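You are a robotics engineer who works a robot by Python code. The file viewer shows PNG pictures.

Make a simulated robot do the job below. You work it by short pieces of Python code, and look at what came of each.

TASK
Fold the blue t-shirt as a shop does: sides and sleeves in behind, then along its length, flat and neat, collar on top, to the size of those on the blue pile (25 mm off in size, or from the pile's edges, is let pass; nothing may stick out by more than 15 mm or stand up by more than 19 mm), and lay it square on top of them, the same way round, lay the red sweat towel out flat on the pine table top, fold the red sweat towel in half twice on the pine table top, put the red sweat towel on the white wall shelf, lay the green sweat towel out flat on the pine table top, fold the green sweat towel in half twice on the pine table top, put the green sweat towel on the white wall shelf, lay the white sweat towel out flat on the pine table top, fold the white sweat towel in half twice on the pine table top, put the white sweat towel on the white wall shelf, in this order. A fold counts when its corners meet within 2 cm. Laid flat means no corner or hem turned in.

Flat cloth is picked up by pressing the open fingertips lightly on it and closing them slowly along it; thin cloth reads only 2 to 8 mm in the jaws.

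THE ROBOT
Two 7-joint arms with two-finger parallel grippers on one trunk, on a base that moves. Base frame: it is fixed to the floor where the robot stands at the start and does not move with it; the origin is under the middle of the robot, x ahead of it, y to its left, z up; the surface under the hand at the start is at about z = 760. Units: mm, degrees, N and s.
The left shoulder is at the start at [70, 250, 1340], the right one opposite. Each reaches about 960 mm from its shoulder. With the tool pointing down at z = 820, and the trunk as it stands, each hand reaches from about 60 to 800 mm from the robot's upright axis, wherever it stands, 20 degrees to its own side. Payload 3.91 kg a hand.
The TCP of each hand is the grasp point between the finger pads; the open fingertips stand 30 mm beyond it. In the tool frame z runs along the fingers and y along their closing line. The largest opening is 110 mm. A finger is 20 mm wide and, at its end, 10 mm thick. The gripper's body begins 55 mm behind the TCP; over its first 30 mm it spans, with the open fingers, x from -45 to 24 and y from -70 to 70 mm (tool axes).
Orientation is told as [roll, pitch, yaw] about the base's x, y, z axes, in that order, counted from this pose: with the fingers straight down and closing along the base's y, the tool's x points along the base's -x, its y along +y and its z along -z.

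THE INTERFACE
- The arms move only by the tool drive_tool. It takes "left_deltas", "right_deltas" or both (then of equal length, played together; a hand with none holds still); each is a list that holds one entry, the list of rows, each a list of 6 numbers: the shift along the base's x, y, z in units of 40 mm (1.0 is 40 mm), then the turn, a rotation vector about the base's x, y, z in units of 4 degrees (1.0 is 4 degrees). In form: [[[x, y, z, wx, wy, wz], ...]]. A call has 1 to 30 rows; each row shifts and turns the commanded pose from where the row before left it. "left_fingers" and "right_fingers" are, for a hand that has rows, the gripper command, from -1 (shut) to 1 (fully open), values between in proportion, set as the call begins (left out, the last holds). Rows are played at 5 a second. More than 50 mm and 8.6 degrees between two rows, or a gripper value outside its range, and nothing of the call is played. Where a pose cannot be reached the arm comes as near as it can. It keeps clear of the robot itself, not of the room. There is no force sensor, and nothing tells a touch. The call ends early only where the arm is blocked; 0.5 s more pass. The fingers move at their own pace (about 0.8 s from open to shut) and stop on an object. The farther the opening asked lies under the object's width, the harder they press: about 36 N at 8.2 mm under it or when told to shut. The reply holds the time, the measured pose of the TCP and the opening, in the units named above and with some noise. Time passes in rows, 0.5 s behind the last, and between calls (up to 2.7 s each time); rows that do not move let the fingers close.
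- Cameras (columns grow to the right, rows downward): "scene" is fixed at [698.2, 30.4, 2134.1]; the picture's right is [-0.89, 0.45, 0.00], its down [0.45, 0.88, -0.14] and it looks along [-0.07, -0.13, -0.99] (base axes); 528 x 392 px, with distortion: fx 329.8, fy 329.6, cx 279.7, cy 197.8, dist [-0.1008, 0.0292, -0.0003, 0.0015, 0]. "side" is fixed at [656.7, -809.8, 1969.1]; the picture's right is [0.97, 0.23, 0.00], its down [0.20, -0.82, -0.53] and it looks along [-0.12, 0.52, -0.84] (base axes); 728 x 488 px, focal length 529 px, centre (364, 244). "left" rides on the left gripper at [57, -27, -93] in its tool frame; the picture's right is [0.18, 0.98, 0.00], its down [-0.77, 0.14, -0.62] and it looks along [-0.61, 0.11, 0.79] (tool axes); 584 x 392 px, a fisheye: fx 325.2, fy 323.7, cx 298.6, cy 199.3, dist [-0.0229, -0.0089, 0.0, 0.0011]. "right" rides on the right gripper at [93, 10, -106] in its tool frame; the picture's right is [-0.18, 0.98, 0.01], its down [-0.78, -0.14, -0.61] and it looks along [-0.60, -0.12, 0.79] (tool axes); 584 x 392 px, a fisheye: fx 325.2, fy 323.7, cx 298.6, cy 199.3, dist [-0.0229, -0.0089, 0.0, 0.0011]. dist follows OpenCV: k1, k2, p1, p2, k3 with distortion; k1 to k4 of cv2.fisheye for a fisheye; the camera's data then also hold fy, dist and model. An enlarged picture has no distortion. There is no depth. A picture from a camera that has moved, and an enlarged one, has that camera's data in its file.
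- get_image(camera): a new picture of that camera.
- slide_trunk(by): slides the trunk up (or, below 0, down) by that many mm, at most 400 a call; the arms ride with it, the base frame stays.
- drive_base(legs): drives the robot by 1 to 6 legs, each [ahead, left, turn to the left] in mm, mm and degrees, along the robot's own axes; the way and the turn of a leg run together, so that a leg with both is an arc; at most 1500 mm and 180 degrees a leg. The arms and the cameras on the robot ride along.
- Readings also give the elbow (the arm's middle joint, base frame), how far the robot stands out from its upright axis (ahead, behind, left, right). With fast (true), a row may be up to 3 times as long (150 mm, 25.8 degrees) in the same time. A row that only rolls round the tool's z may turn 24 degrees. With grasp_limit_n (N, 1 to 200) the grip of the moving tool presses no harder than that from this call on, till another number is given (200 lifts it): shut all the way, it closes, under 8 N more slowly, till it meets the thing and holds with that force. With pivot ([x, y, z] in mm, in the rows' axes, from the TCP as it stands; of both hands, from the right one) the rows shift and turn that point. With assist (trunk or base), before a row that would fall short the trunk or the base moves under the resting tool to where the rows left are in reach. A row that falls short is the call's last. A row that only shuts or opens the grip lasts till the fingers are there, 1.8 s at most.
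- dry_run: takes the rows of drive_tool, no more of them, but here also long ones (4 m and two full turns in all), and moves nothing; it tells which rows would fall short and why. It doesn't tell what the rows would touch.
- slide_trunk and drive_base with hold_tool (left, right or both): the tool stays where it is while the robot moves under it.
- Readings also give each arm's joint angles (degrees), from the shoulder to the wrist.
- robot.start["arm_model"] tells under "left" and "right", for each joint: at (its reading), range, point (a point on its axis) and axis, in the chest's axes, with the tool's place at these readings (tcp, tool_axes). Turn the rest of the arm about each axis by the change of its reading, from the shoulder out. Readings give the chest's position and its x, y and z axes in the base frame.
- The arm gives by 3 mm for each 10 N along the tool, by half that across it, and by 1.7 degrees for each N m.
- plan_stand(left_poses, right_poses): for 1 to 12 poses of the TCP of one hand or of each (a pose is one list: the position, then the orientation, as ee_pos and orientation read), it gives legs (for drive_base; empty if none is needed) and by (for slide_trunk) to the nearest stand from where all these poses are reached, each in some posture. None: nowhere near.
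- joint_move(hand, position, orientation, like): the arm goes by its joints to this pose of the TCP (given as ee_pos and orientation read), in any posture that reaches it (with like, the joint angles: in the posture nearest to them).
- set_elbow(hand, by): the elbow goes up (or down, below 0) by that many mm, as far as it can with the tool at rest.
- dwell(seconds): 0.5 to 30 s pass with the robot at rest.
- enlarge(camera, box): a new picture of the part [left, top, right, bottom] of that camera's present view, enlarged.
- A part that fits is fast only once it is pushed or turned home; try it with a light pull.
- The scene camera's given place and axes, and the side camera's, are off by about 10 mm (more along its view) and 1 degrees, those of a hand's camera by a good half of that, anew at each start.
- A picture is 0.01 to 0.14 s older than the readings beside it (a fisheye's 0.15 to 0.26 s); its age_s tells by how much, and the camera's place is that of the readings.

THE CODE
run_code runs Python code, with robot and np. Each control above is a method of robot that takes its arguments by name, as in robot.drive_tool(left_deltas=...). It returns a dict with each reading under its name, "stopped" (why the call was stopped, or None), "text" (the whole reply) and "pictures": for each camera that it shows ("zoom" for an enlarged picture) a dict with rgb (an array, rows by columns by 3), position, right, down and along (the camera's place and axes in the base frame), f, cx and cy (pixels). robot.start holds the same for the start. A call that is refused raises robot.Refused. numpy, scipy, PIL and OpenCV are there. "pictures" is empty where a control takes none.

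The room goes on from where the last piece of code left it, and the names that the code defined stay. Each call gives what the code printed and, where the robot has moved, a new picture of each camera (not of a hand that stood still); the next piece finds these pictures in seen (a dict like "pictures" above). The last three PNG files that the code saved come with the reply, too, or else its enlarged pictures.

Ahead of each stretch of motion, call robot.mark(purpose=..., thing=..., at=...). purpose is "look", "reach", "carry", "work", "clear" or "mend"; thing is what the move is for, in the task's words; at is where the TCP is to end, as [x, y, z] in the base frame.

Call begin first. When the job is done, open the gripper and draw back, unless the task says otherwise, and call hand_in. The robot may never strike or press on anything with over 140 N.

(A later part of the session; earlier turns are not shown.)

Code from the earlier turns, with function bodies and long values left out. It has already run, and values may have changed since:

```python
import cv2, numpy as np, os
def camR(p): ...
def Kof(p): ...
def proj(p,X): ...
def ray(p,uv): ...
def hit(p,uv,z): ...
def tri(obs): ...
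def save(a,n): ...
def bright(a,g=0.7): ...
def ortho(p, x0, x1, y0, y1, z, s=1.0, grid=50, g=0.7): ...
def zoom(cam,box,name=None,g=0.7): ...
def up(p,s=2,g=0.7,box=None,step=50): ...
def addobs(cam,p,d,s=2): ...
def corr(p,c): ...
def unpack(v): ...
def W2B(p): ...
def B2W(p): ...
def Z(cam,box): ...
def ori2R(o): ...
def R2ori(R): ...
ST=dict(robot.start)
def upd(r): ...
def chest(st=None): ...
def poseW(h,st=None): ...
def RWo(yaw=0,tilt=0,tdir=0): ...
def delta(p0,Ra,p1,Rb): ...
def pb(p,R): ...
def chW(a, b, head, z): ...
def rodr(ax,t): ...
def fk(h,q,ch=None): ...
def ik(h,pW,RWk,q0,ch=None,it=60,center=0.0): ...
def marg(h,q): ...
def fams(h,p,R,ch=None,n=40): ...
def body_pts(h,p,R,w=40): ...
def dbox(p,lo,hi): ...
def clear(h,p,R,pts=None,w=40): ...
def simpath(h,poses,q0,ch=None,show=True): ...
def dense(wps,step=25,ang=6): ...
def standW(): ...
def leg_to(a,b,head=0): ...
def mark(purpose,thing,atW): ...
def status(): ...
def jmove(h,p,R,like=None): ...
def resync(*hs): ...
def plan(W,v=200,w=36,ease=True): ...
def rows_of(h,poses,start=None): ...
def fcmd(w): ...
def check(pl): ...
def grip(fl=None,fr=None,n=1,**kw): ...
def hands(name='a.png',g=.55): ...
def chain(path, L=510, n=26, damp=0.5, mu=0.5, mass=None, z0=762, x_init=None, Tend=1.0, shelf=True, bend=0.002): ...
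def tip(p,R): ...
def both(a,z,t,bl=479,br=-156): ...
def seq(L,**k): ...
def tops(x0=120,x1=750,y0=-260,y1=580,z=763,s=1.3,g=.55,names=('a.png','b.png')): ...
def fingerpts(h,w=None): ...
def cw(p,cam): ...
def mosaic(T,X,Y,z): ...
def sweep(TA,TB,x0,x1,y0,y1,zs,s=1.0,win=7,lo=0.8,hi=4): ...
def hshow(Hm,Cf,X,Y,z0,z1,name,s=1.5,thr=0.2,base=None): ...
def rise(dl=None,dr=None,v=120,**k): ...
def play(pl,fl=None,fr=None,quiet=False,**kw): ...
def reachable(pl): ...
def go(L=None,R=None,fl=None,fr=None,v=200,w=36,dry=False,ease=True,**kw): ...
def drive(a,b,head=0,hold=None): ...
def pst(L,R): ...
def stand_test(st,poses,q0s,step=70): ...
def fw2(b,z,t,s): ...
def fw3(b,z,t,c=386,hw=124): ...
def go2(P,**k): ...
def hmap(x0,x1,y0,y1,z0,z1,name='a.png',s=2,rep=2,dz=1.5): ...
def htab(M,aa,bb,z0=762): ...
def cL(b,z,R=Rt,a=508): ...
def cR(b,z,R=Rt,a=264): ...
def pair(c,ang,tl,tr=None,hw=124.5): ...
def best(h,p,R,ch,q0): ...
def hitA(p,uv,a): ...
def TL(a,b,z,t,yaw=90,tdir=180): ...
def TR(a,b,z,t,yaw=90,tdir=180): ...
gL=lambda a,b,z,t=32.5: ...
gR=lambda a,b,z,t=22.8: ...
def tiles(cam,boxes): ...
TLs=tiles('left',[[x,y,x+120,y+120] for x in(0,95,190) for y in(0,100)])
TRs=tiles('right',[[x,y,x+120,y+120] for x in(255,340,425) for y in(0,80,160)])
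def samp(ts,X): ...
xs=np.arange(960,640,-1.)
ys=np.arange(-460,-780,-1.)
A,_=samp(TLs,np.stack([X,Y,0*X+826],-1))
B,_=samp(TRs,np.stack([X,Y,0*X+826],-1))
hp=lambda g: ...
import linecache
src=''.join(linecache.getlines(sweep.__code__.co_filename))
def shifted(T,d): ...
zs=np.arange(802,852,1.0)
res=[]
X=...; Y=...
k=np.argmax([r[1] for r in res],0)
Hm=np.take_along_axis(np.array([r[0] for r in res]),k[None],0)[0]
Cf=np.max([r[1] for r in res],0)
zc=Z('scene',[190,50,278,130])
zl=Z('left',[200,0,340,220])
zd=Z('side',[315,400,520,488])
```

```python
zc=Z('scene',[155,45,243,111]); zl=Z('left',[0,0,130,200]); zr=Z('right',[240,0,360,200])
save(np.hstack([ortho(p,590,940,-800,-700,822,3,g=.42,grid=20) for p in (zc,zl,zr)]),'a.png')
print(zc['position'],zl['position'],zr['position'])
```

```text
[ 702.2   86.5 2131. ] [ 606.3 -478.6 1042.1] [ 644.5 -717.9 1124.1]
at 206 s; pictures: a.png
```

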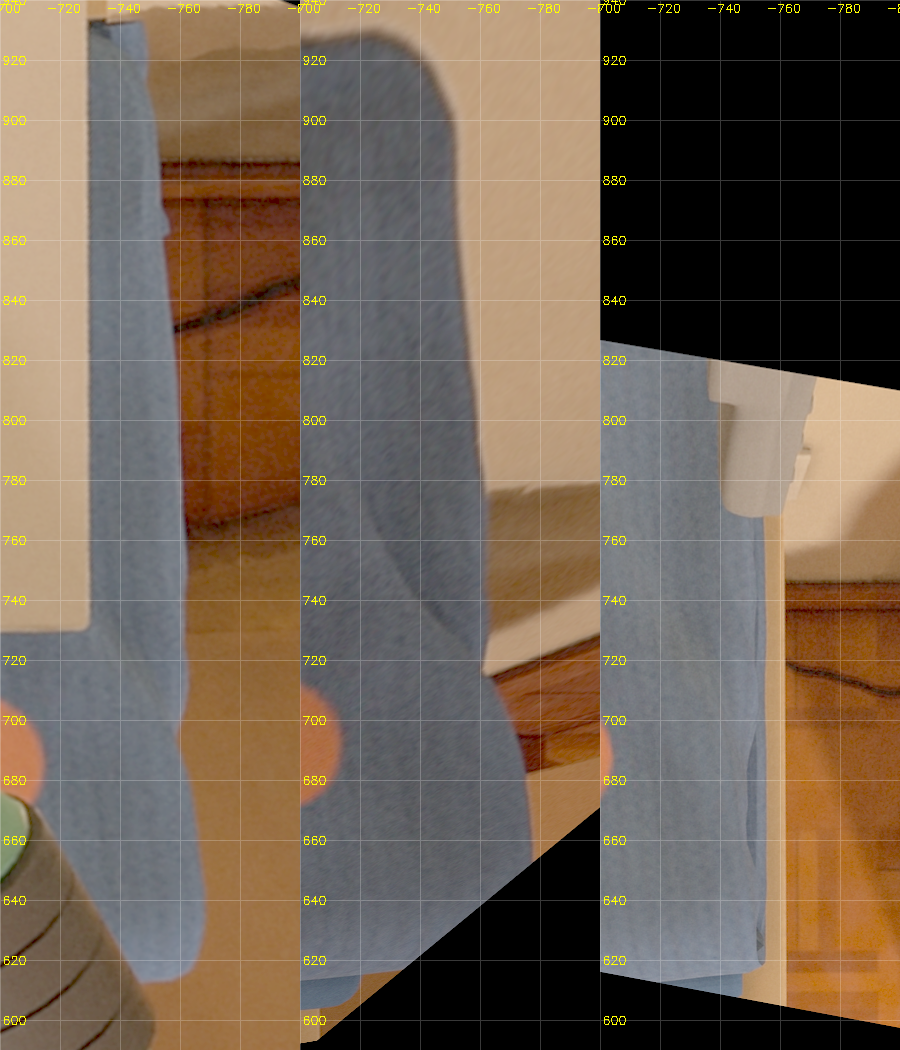

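```python
mark('work','blue t-shirt',[658,-733,845])
go(R=[TR(680,-738,915,0,yaw=55),TR(658,-733,862,0,yaw=90),TR(658,-733,814,0,yaw=90)],fr=38,v=110,w=50)
zr0=Z('right',[100,40,500,340])
go(R=[TR(658,-733,870,0,yaw=90)],v=90)
zc=Z('scene',[155,45,243,111]); zl=Z('left',[0,0,130,200]); zr=Z('right',[100,40,500,340])
save(np.hstack([ortho(p,590,940,-800,-700,822,3,g=.42,grid=20) for p in (zc,zl)]),'a.png')
save(np.hstack([bright(zr0['rgb'],.42),bright(zr['rgb'],.42)]),'b.png')
```

```text
right [ 657.5 -733.9  842.4] dev [ 0.5  1.1 -0.6] 0.2deg w 38.2 q [ 70.  34. -94.  82.  75. -73. -44.] elb [ 393. -970. 1149.]
t 209.7 chest z 1267.3
right [ 657.1 -733.9  898.3] dev [ 0.1  1.1 -0.7] 0.2deg w 38.3 q [ 74.  36. -93.  86.  78. -77. -43.] elb [ 393. -982. 1177.]
t 211.5 chest z 1268.2
at 212 s; pictures: scene, right, side, a.png, b.png
```

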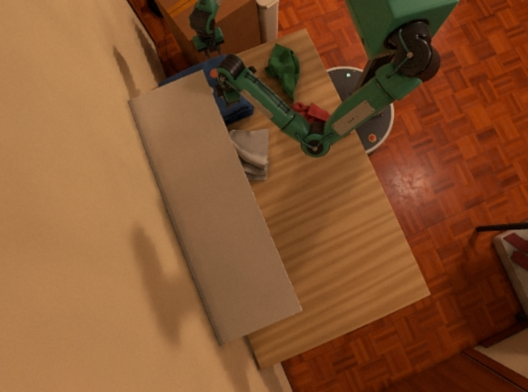

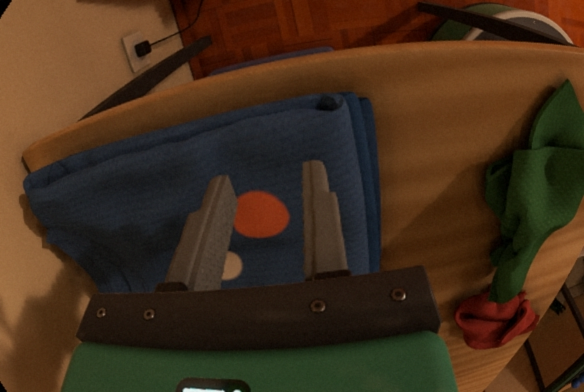

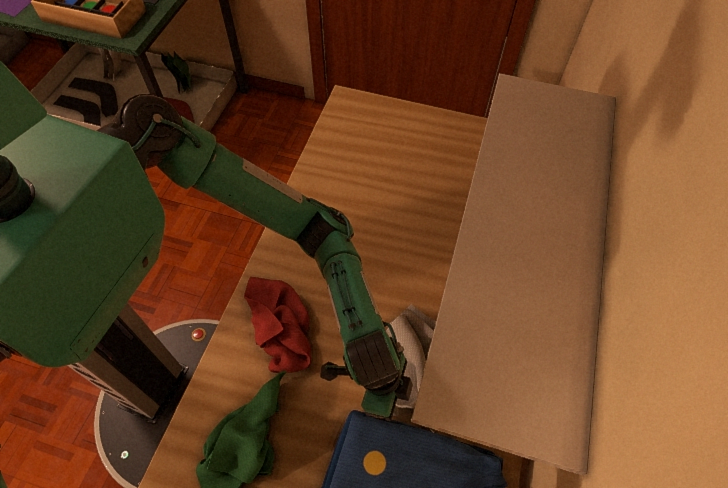

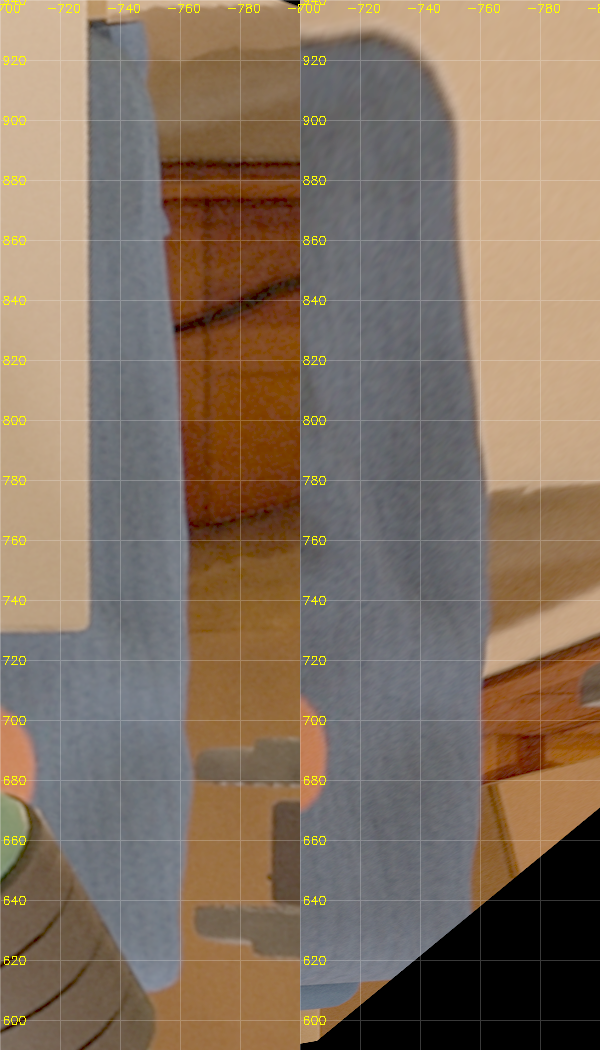

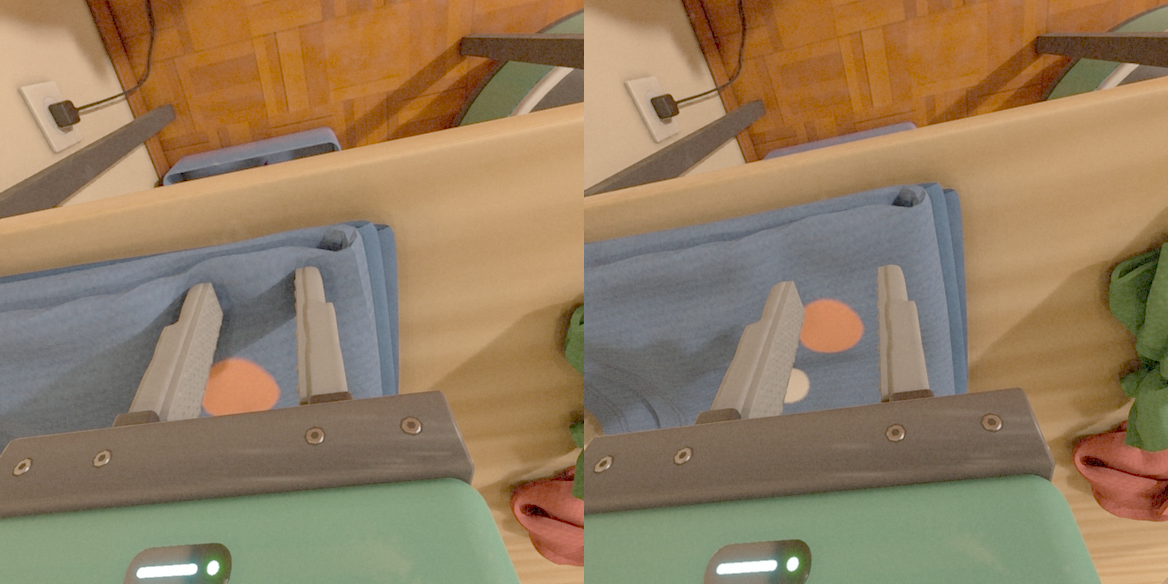

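```python
TLs=[Z('left',[x,y,x+120,y+120]) for x in(0,95,190) for y in(0,100)]
TS=tiles('side',600,940,-660,-470,826,rep=2)
zs=np.arange(802,852,1.0)
def hm2(TA,TB,x0,x1,y0,y1,shifts,lo=2.2,hi=9,win=11):
    res=[sweep(shifted(TA,d),TB,x0,x1,y0,y1,zs,win=win,lo=lo,hi=hi) for d in shifts]
    print([np.median(r[1]).round(2) for r in res]); return res[int(np.argmax([np.median(r[1]) for r in res]))]
M=hm2(TLs,TRs,660,940,-770,-470,[[d,0,0] for d in(-6,-4.5,-3)])
hshow(*M,802,852,'a.png',s=2.2,thr=.3)
htab(M,range(930,660,-15),range(-485,-765,-18),z0=800)
M2=hm2(TS,TRs,625,930,-640,-470,[[d,0,0] for d in(-4,-2,0,2,4)])
hshow(*M2,802,852,'b.png',s=2.2,thr=.3)
htab(M2,range(925,625,-15),range(-485,-640,-15),z0=800)
```

```text
[np.float32(0.62), np.float32(0.63), np.float32(0.62)]
   b: -485 -503 -521 -539 -557 -575 -593 -611 -629 -647 -665 -683 -701 -719 -737 -755
 930:    .   17   17   17    .    .    .    .   50   10   11   13   14   16   15   40
 915:    .   18   17    .    .    .    .    .   47   11   10   13   14   15   43   40
 900:   51   18   17    .    .   19   23    .   11   10   10   15   17   21   25   26
 885:    6   13   16    .    .   19   37    .   12   11   12   18   23   27   28   28
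 870:    9   13   19   22    .    .   15   14   13   11   13   20   25   29   30   30
 855:   12   15   20   22    .    2   16   15   15   13   15   21   26   30   31   31
 840:   14   14   13    .    .    .    .   17   20   19   19   23   26   32   32   32
 825:   15   12    9    8    .    .    .    .    .   25   23   27   30   33   34   34
 810:   17    9    8    3    .    .    3    .   23   30   29   33   34   35   36   36
 795:   18   11    7    .    .   11   10    5   21   18   11   38   37   35   35   34
 780:   20   13   51    .    .   11   12   11   16   17    .   29   33   33   35   35
 765:   20   18   51   51    2    5   15   14   14   16   25   27   29   28   36   37
 750:   20   26   32   36   37    5   17   16   16   17   26   27   31   29   28    .
 735:   12   31   34   35   36   33   17   16   17   19   28   26   23   30   30   27
 720:   17   18   34   34   35   32   17   15   17   19   30   25   23   32   32    .
 705:   23   23   34   35   38   32   30   17   17   25   30   25   24   22    .    .
 690:   23   23   34   37   37   32   30   29   19   27   29   26   25   24    .   20
 675:   22   21   33   36   36   33   31   29   19   19   27   27   28   28   14   20
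[np.float32(0.53), np.float32(0.55), np.float32(0.55), np.float32(0.55), np.float32(0.53)]
   b: -485 -500 -515 -530 -545 -560 -575 -590 -605 -620 -635
 925:   47   23   49   46   30   23    .    .    .    .    .
 910:   51   22   19   20   38   43   51    .    .    .    .
 895:    8   22   20   21   37   51   51    .    .    .    .
 880:    9    .    .   21   40   49   51    .    .    .    .
 865:   12   12   15   20    .   51   51   51    .    .    .
 850:   16   17   21   23   27    .    .    .    .    .    2
 835:   20   22   26   27   32    .    .    .    .    .    .
 820:   20   24   29   30   32    2    .    .    .    .    .
 805:   21   25   31   33   34   35    .    .    .    .    .
 790:   23   27   32   34   36   39    .    .   20    .    .
 775:    3   27   32   35   37   38    .   41   42   51    .
 760:    3   28   32   35   38   39   44   51   51   51    .
 745:    2   31   33   36   39   40   50    .    .    .    .
 730:    2   37   34   36   39   40   51    .    .    .    .
 715:   15   18   33   36   39   44   50    .    .    .    .
 700:   16   21   30   35   40   44   48   51    .    .   47
 685:   19   18   25   34   38   40   44   35    .    .    .
 670:   17   17   23   32   34   34   39   42   39    .    .
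 655:   16   17   20   29   30   32   43   48   48    .   42
 640:   15   17   21   29   29   40   51   51   51    8    4
at 212 s; pictures: a.png, b.png
```

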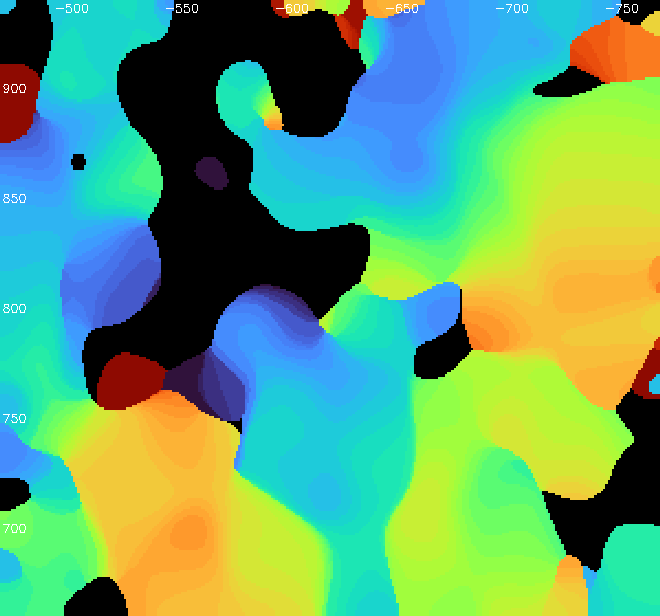

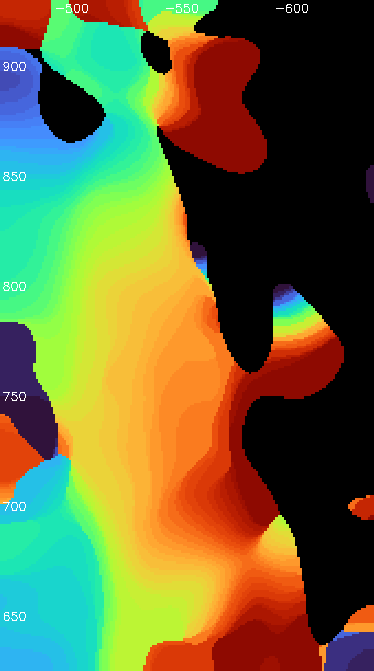

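```python
mark('work','blue t-shirt',[772,-543,846])
Lw=[TL(750,-520,880,30,yaw=0),TL(778,-541,848,32,yaw=0),TL(780,-541,820,32,yaw=0)]
Rw=[TR(740,-728,872,4,yaw=90),TR(797,-722,852,7,yaw=90),TR(798,-722,816,7,yaw=90)]
pl=go(L=Lw,R=Rw,v=110,w=40,dry=True)
```

```text
left err 0 margin 18 clear shelf/wall/table [ 20.5 202.5 100.8] q end [ 62.4   9.3 -85.5  67.4  33.6 -67.8  73.4] elbow [ 491.5 -223.9 1085. ]
right err 0 margin 38 clear shelf/wall/table [126.7 135.9 100. ] q end [ 69.   17.6 -85.4  48.7  72.6 -69.2 -61.9] elbow [ 443.5 -868.9 1131.2]
rows 10 dry: every row is in reach
at 212 s; pictures: scene, side
```

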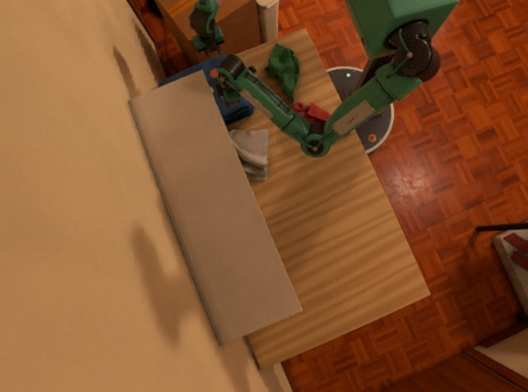

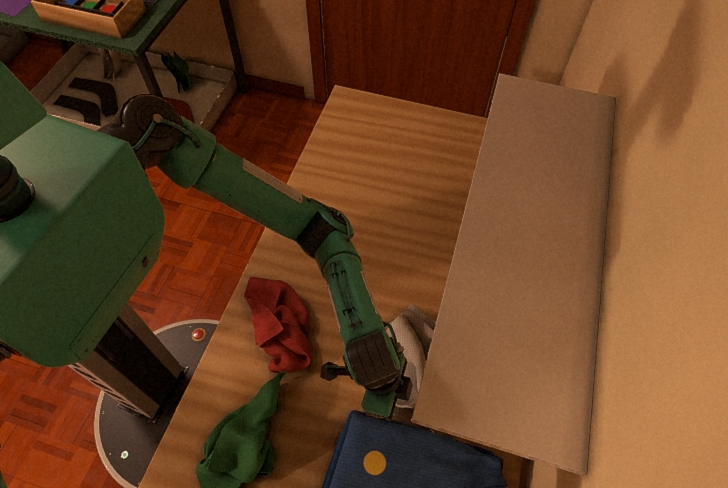

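```python
play(pl,fl=30,fr=38)
mark('work','blue t-shirt',[693,-545,848])
Lw=[TL(772,-542,850,31,yaw=0),TL(712,-545,852,22,yaw=0),TL(706,-545,818,20,yaw=0)]
Rw=[TR(796,-722,855,7,yaw=90),TR(765,-728,895,5,yaw=80),TR(730,-735,930,2,yaw=65)]
go(L=Lw,R=Rw,v=110,w=40)
mark('clear','blue t-shirt',[600,-470,990])
Lw=[TL(700,-543,860,19,yaw=0),TL(600,-470,960,3,yaw=0)]
Rw=[TR(705,-738,950,0,yaw=50),TR(640,-745,985,0,yaw=0)]
go(L=Lw,R=Rw,v=160,w=45)
TLs=[Z('left',[x,y,x+120,y+120]) for x in(0,95,190) for y in(0,100)]
TRs=[Z('right',[x,y,x+120,y+120]) for x in(255,340,425) for y in(0,80,160)]
zc=Z('scene',[155,45,275,135]); zd=Z('side',[315,400,520,488])
save(bright(zc['rgb'],.42),'a.png'); save(bright(zd['rgb'],.42),'c.png')
```

```text
left [ 764.6 -540.6  847.7] dev [-0.5  2.4 -1.4] 0.6deg w 29.8 q [ 46.   4. -56.  69.  13. -76.  56.] elb [ 430. -250.  999.]
right [ 793.1 -722.7  844.3] dev [-0.3  1.3 -0.5] 0.3deg w 38.2 q [ 71.  18. -90.  50.  76. -68. -60.] elb [ 445. -874. 1143.]
t 214.5 chest z 1268.1
left [ 696.2 -545.   849. ] dev [-0.5  2.  -0.9] 0.4deg w 29.8 q [ 44.   6. -56.  77.  21. -88.  57.] elb [ 419. -241.  986.]
right [ 728.  -735.8  958.7] dev [ 0.   1.2 -0.3] 0.5deg w 38.3 q [ 79.  30. -89.  75.  81. -81. -26.] elb [ 421. -952. 1201.]
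t 216.7 chest z 1267.5
left [ 600.  -470.3  992. ] dev [ 0.6  1.7 -1.7] 0.4deg w 29.9 q [  53.   19.  -55.  102.   54. -113.   69.] elb [ 454. -153. 1043.]
right [ 638.9 -746.1 1013.1] dev [-0.1  0.9 -0.9] 0.2deg w 38.3 q [ 80.  41. -85.  95.  82. -89.  49.] elb [  377. -1011.  1216.]
t 219.0 chest z 1267.0
at 219 s; pictures: scene, right, left, side, a.png, c.png
```

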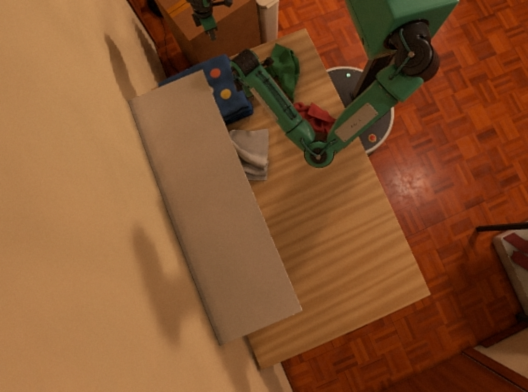

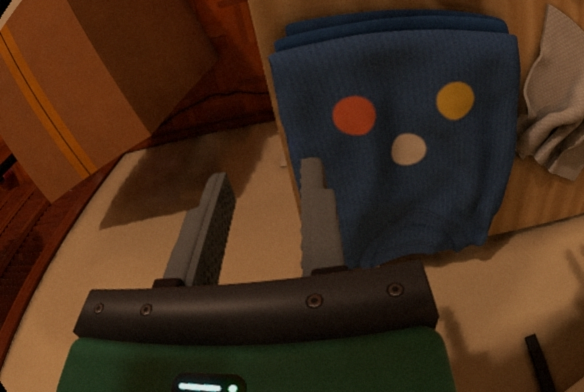

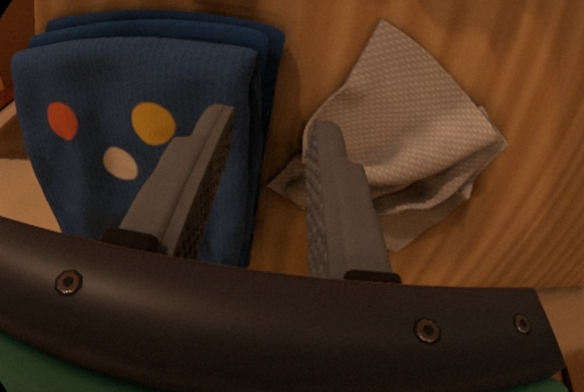

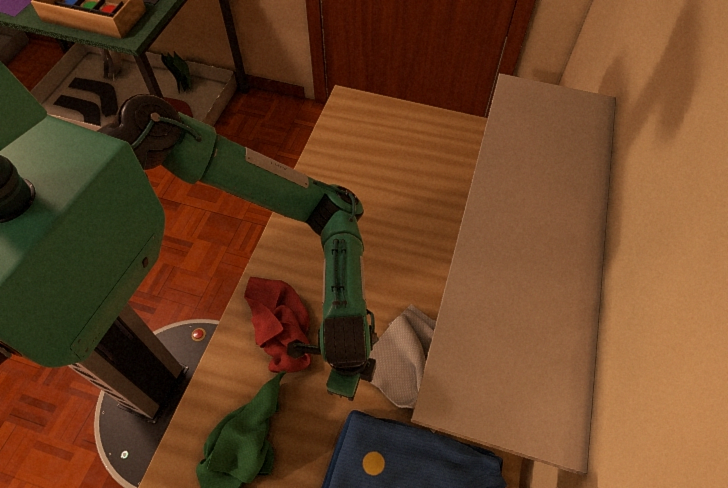

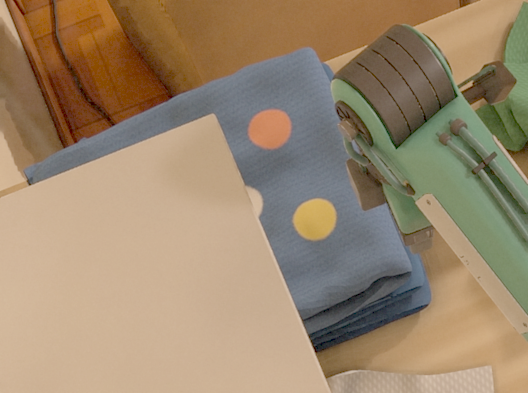

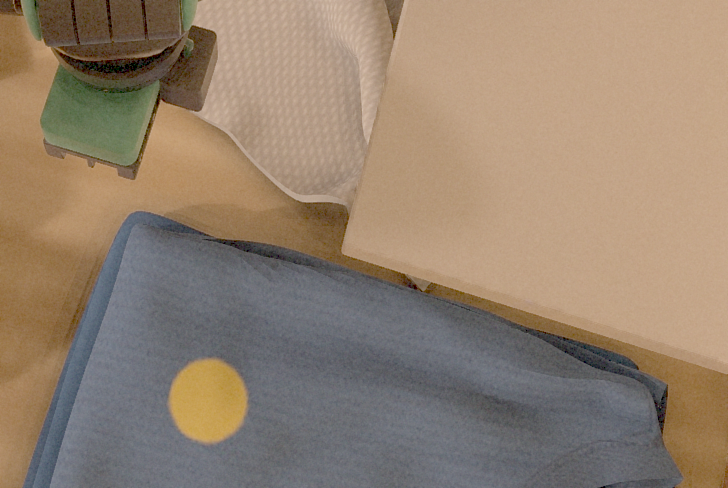

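```python
zr=Z('right',[250,0,540,290]); zl=Z('left',[0,0,300,280])
save(np.hstack([ortho(p,560,980,-800,-430,818,1.6,g=.45) for p in (zl,zr)]),'a.png')
M=hm2(TLs,TRs,600,900,-770,-470,[[d,0,0] for d in(-6,-4.5,-3,-1.5)])
hshow(*M,802,852,'b.png',s=2,thr=.3)
htab(M,range(890,600,-15),range(-485,-765,-18),z0=800)
save(ortho(zd,560,980,-680,-440,818,2,g=.5),'c.png')
```

```text
[np.float32(0.53), np.float32(0.55), np.float32(0.57), np.float32(0.58)]
   b: -485 -503 -521 -539 -557 -575 -593 -611 -629 -647 -665 -683 -701 -719 -737 -755
 890:    .    .    .   37    .   32    .    .   51   42    6    .    .    2    .    .
 875:    .   51    .    .    .    .    .    .    .   51    .    .    .    2    9    9
 860:    .    .    .    .    .    .    .    .    .   40   40   21   21    2   10   10
 845:    .    2    .    .    .    .    2    .    .   47   21   23   24    .    2   11
 830:    .    2    2    .    .    2    8    .    .   51   21   25   27   49    2   13
 815:    .    .    2    .    .    .   21    .    .   51   24   26   31   50   49   15
 800:    .    .    .   38   16   29   35   42    .   24   25   25   37   51   51   17
 785:    5   49   37   35   38   42   51    5    2   23   25   26   43   51   51   18
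 770:    7   20   25   28   37   51   13   11   11   21   27   28   51   51   51   20
 755:   15   21   21   17    .   51   15   15   15   16   27   27   51   51   51   10
 740:   17   22    5    5   51   22   16   16   16   17   26   26   48   50   50   13
 725:   22    2    2    .   35   24   17   16   16   16   23   26   24   51   51   14
 710:   23    2    .    .   35   29   25   18   16   17   27   28   26   24    2   15
 695:   24    .   51    .   33   31   29   26   17   22   28   28   27   27    4   15
 680:   26    .   50   31   31   30   29   28   18   18   28   27   26   27   26    .
 665:   20   20   24   29   31   30   29   28   17   16   28   28   27   26   25   51
 650:    5   22   23   27   31   31   29   23   17   16   30   29   28   26   21   19
 635:    4   22   25   29   32   31   28   23   17   17   26   29   29   26   18   18
 620:    4    4    2    2    2    2   34   11   13   11   16    2   28    2    2   15
 605:   47    7    2    2    2    2    5    5    5    5   10   15   20    2    2   51
at 219 s; pictures: a.png, b.png, c.png
```

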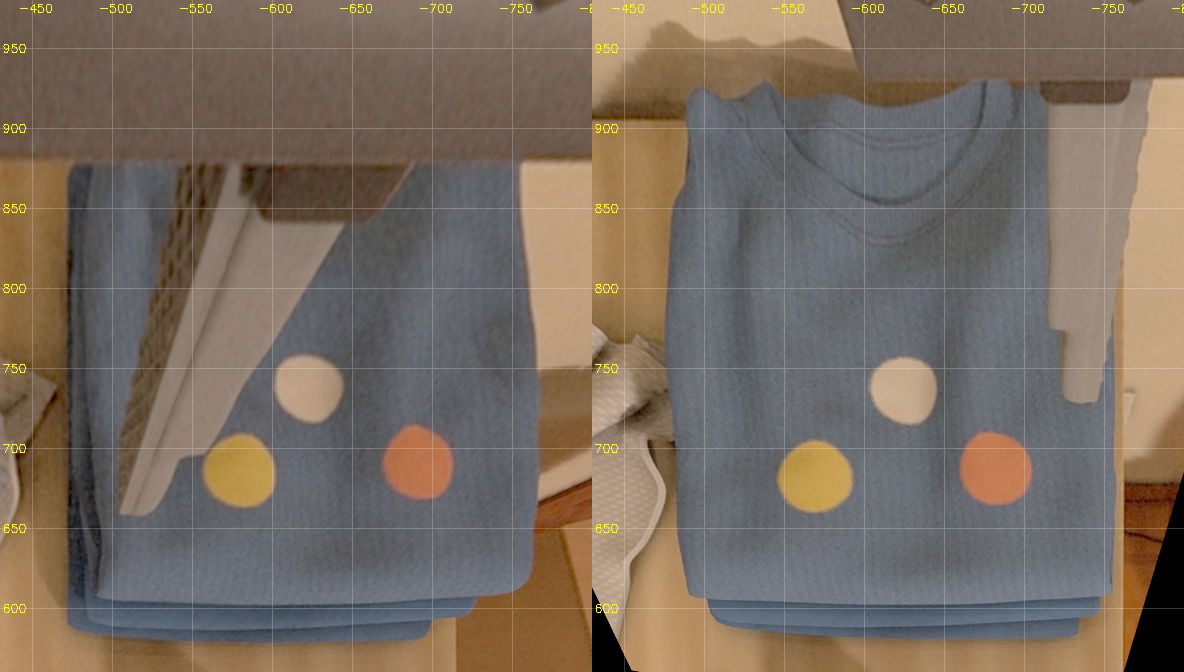

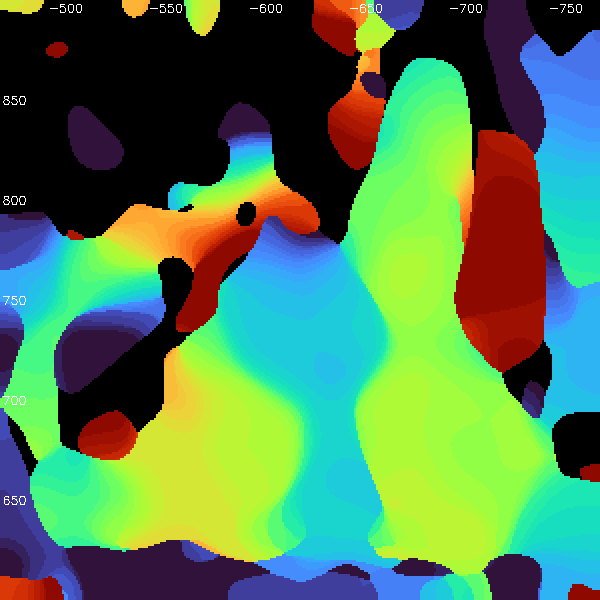

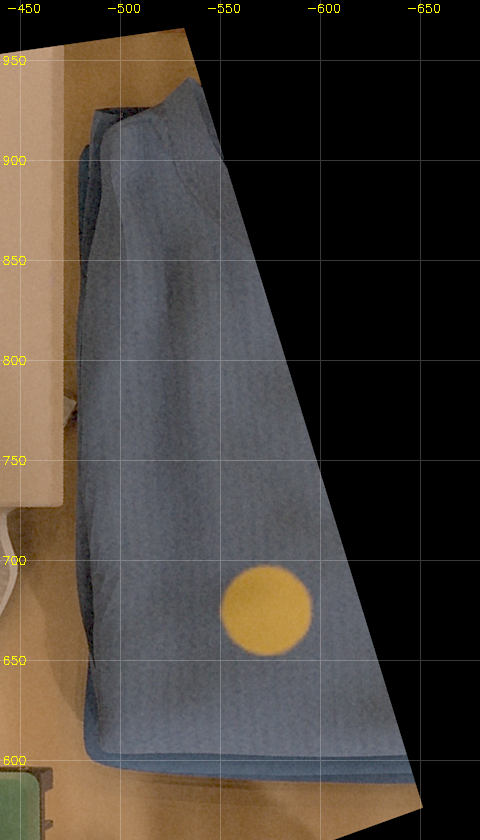

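```python
zd=Z('side',[215,268,345,385]); save(bright(zd['rgb'],.5),'a.png')
p0=cw(robot.start['pictures']['scene'],'scene'); print(proj(p0,np.array([[350,-330,780.]])))
zd2=Z('side',[180,365,310,488]); save(bright(zd2['rgb'],.5),'b.png')
zw=Z('left',[250,0,540,270]); save(bright(zw['rgb'],.6),'c.png')
import os,glob
print(sorted(glob.glob('*.png'))[:10])
```

```text
[[319.2 120.7]]
['a.png', 'b.png', 'c.png']
at 219 s; pictures: a.png, b.png, c.png
```

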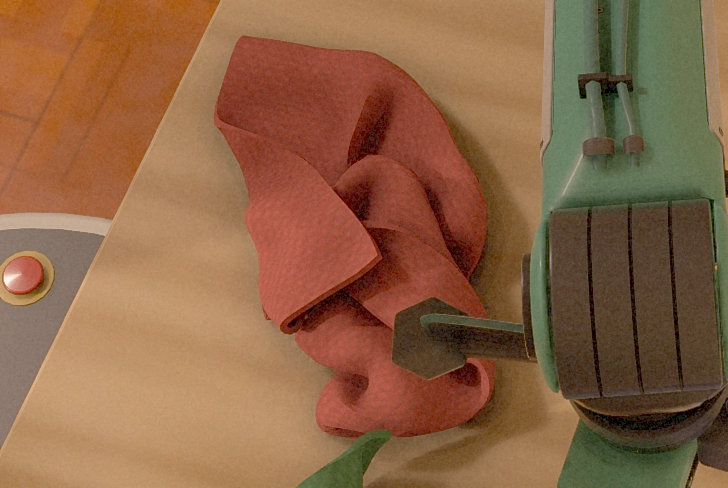

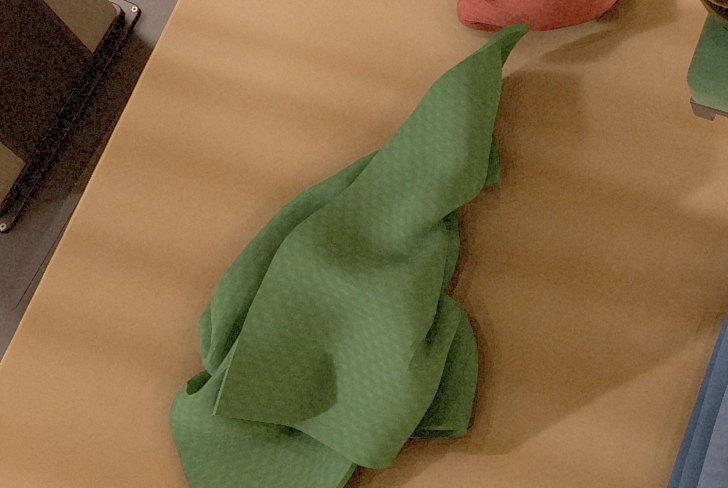

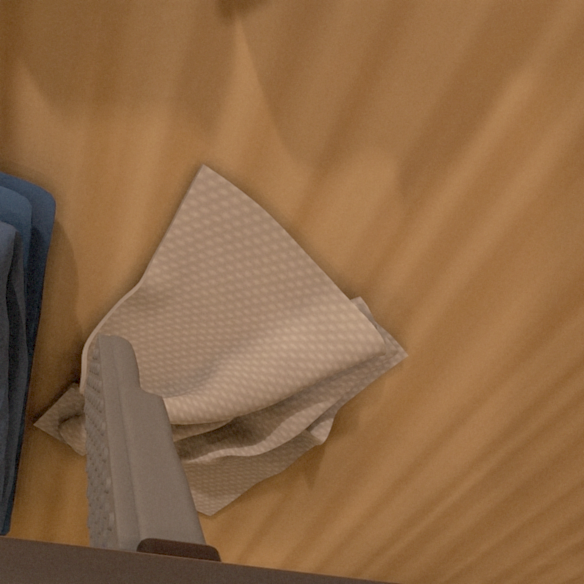

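```python
print(ST['trunk travel left (down, up)'])
zA=zd=Z('side',[215,268,345,385])
mark('reach','red sweat towel',[420,-60,1060])
r=drive(-140,-120,0)
r=upd(robot.slide_trunk(by=73)); resync(); status()
zd=Z('side',[215,268,345,385]); zc=Z('scene',[275,85,363,151])
save(bright(zd['rgb'],.5),'a.png'); save(bright(zc['rgb'],.5),'b.png')
```

```text
[-703.0, 237.0]
left [416.4 -58.9 992.2] ori [ 0.1 -2.6  5.2] w 29.9 q [  52.6   18.8  -55.2  102.5   53.9 -113.3   69.3] elb [ 244.5  243.7 1043. ]
right [ 479.7 -330.3 1013.6] ori [0.1 0.1 5.3] w 38.3 q [ 80.3  41.2 -85.4  95.5  82.6 -88.8  48.6] elb [ 241.2 -617.3 1216.1]
stand [-138.5 -119.6    0.1] chest z 1267.0 t 221.9 stopped None
left [ 416.9  -59.6 1064.7] ori [ 0.1 -2.6  5.2] w 29.9 q [  52.4   18.8  -55.2  102.4   53.7 -113.2   69.2] elb [ 244.6  243.8 1116. ]
right [ 479.7 -331.5 1085.4] ori [0.2 0.2 5.3] w 38.3 q [ 79.9  41.2 -85.1  95.5  82.3 -88.8  48.6] elb [ 241.3 -618.5 1288.1]
stand [-138.5 -119.7    0.1] chest z 1341.1 t 223.3 stopped None
at 223 s; pictures: scene, right, left, side, a.png, b.png
```

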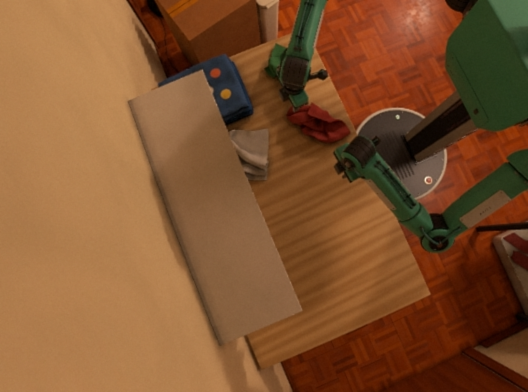

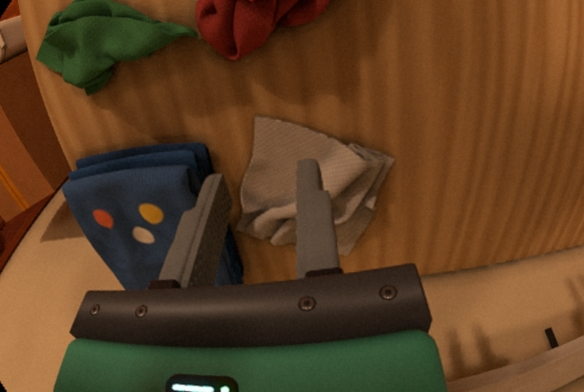

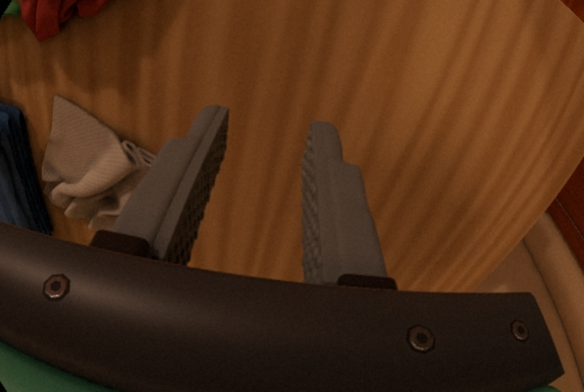

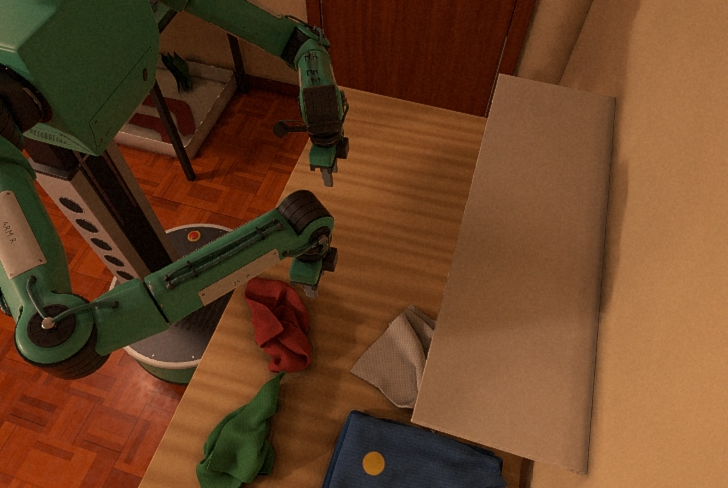

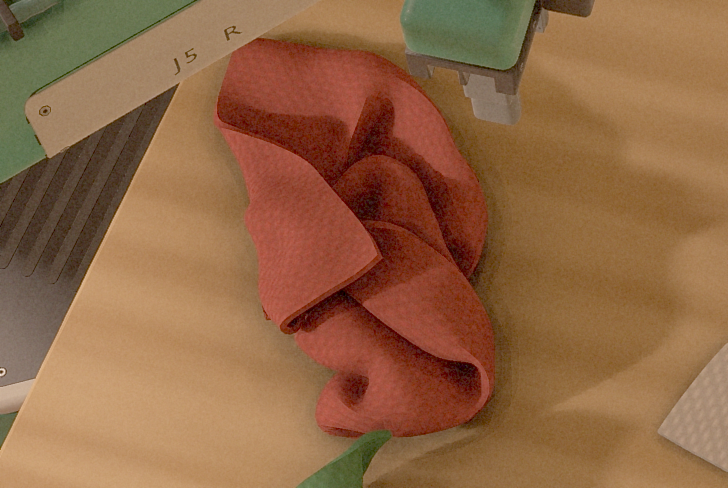

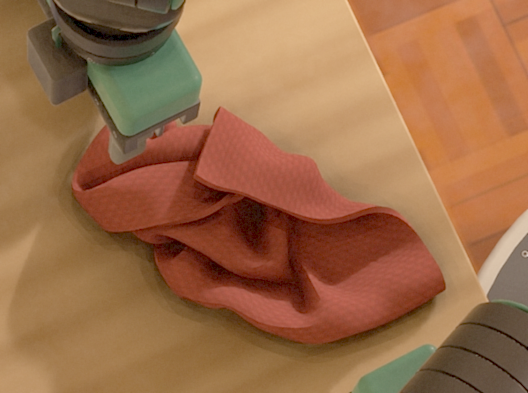

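```python
print('B',tri([(zd,(379,258)),(zc,(196,176))]))
print('B2',tri([(zd,(281,324)),(zc,(220,108))]))
print('A',tri([(zA,(243,37)),(zc,(445,290))]), hit(zc,(445,290),765), hit(zA,(243,37),765))
print('A2',tri([(zd,(217,118)),(zc,(392,210))]))
M=hmap(230,490,-450,-200,758,850,name='a.png',s=2.5)
htab(M,range(440,290,-10),range(-290,-410,-10),z0=762)
save(np.hstack([ortho(zd,220,500,-460,-190,815,2.2,g=.5,grid=20),ortho(zc,220,500,-460,-190,815,2.2,g=.5,grid=20)]),'b.png')
```

```text
B (array([ 394.9, -359.4,  827.9]), [array([-0.8, -0.3]), array([-0.6,  0.3])])
B2 (array([ 353.8, -405.7,  811.3]), [array([0.2, 0. ]), array([ 0.1, -0.1])])
A (array([ 245.8, -227.1,  768.9]), [array([0.7, 0.3]), array([ 0.6, -0.3])]) [ 245.  -227.9  765. ] [ 243.8 -225.3  765. ]
A2 (array([ 262.9, -292.2,  792. ]), [array([2.4, 0.8]), array([ 1.8, -1.1])])
   b: -290 -300 -310 -320 -330 -340 -350 -360 -370 -380 -390 -400
 440:   20   20   23   24   21   23   23   87   45   45   35   35
 430:   23   21   21   26   23   23   47   47   47   38   36   36
 420:   26   23   38   38   38   48   47   47   48   39   39   38
 410:   30   30   36   38   48   48   47   47   47   41   41   39
 400:   30   32   35   36   51   51   47   45   45   42   42   41
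 390:   29   30   35   51   54   54   63   63   62   44   42   41
 380:   27   32   35   42   54   60   62   62   60   57   54   83
 370:   26   32   29   36   59   62   63   62   60   57   54   87
 360:   21   27   26   53   56   62   62   62   59   57   51   47
 350:   20   23   26   51   53   59   60   60   57   54   54    .
 340:   20   21   45   48   51   53   54   56   50   51   53   53
 330:   20   39   42   44   50   51   51   53    .    .   68   54
 320:   33   38   39   41   42   50   78    .   35    2   66    3
 310:   33   35   36   33   39    .   66   65   68   66   68    2
 300:   32   35   80   80    .    .   66   68   68   66   66    2
at 223 s; pictures: a.png, b.png
```

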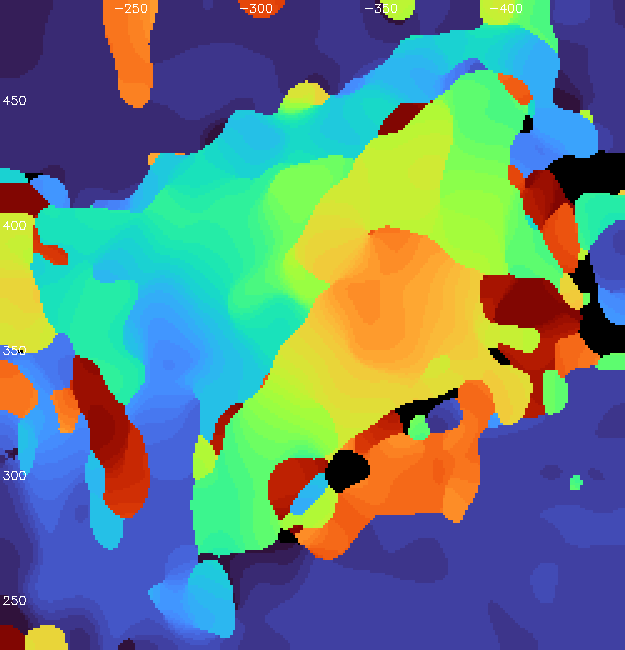

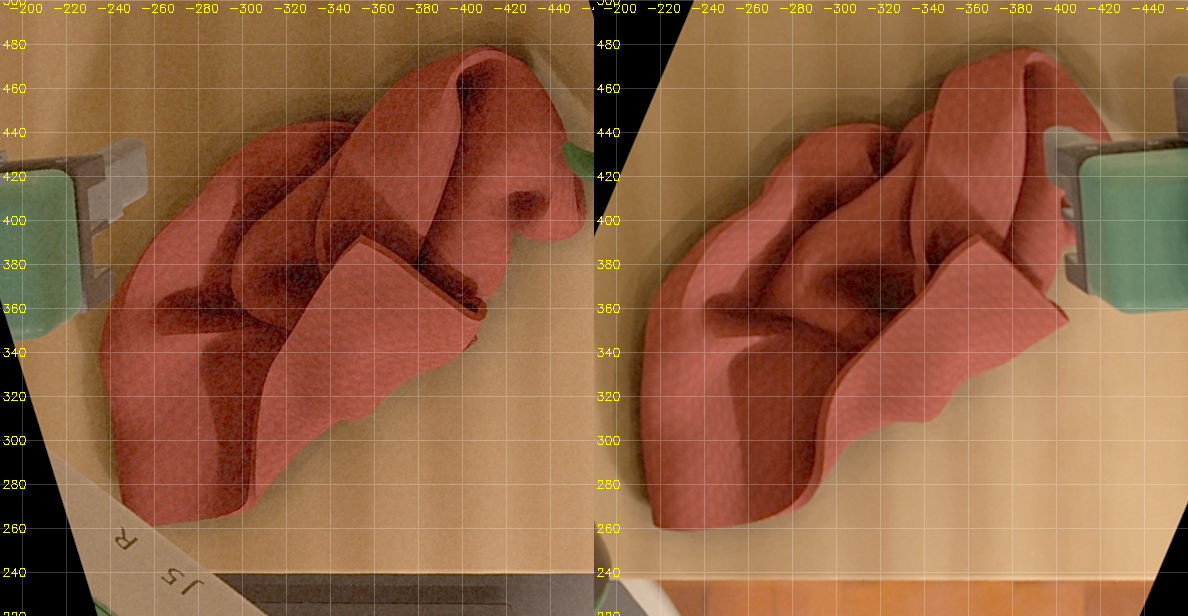

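```python
def U(h): return np.array([np.cos(np.radians(h)),np.sin(np.radians(h)),0.])
def PL(p,yaw,t=0,td=180): return tip(np.array(p,float)+[0,0,3.7],RWo(yaw,t,td))
def PR(p,yaw,t=0,td=180): return tip(np.array(p,float)+[0,0,-1],RWo(yaw,t,td))
gB=np.array([386,-370,823.5])+25*U(150)
Lw=[PL([300,-190,930],-50,2),PL([252,-241,815],-88,4)]
Rw=[PR([440,-385,950],35,20,330),PR(gB-32*U(150)+[0,0,28],60,38,330)]
pl=go(L=Lw,R=Rw,v=200,w=48,dry=True)
```

```text
left err 0 margin 19 clear shelf/wall/table [272.4 539.5 106.3] q end [  57.1    1.  -103.3   91.2   52.   -79.6   10.3] elbow [ 267.8  119.1 1119.3]
right err 0 margin 30 clear shelf/wall/table [158.1 427.4 106.5] q end [ 61.6  38.7 -90.8  67.8 108.7 -85.4 -36.5] elbow [ 218.6 -602.9 1187. ]
rows 12 dry: every row is in reach
at 223 s; pictures: scene, side
```

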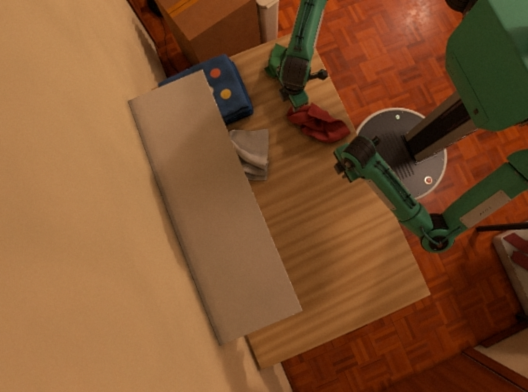

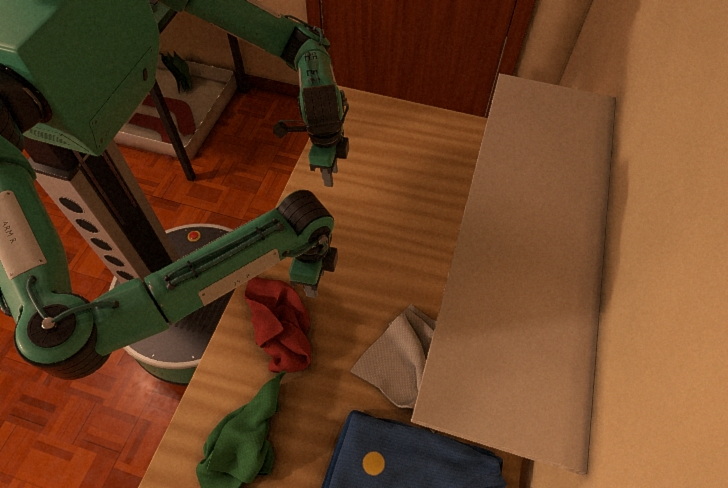

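```python
mark('reach','red sweat towel',[252,-241,794])
play(pl,fl=36,fr=34)
def look(name='a.png',g=.55,marks=None):
    zl=Z('left',[130,0,430,260]); zr=Z('right',[130,40,430,300]); ims=[]
    for z,h in((zl,'left'),(zr,'right')):
        im=bright(z['rgb'],g).copy()
        for P in (marks or []):
            u=proj(z,np.array(P,float))
            if np.all(np.abs(u)<2000): cv2.circle(im,tuple(int(x) for x in u),3,(0,255,255),1)
        ims.append(im)
    save(np.hstack(ims),name); return zl,zr
zl,zr=look(marks=[[245,-227,768],[395,-359,825],[354,-406,809]])
save(ortho(zl,200,330,-310,-190,767.5,4,g=.55,grid=10),'b.png')
```

```text
left [ 249.3 -241.   849. ] dev [-0.6  0.   0.4] 0.1deg w 35.9 q [  55.    2. -100.   92.   50.  -82.    9.] elb [ 258.  124. 1106.]
right [ 408.4 -382.   875.1] dev [0.3 0.7 1. ] 0.2deg w 34.3 q [ 58.  39. -84.  69. 104. -88. -34.] elb [ 206. -607. 1170.]
t 226.6 chest z 1340.1
at 227 s; pictures: scene, right, left, side, a.png, b.png
```

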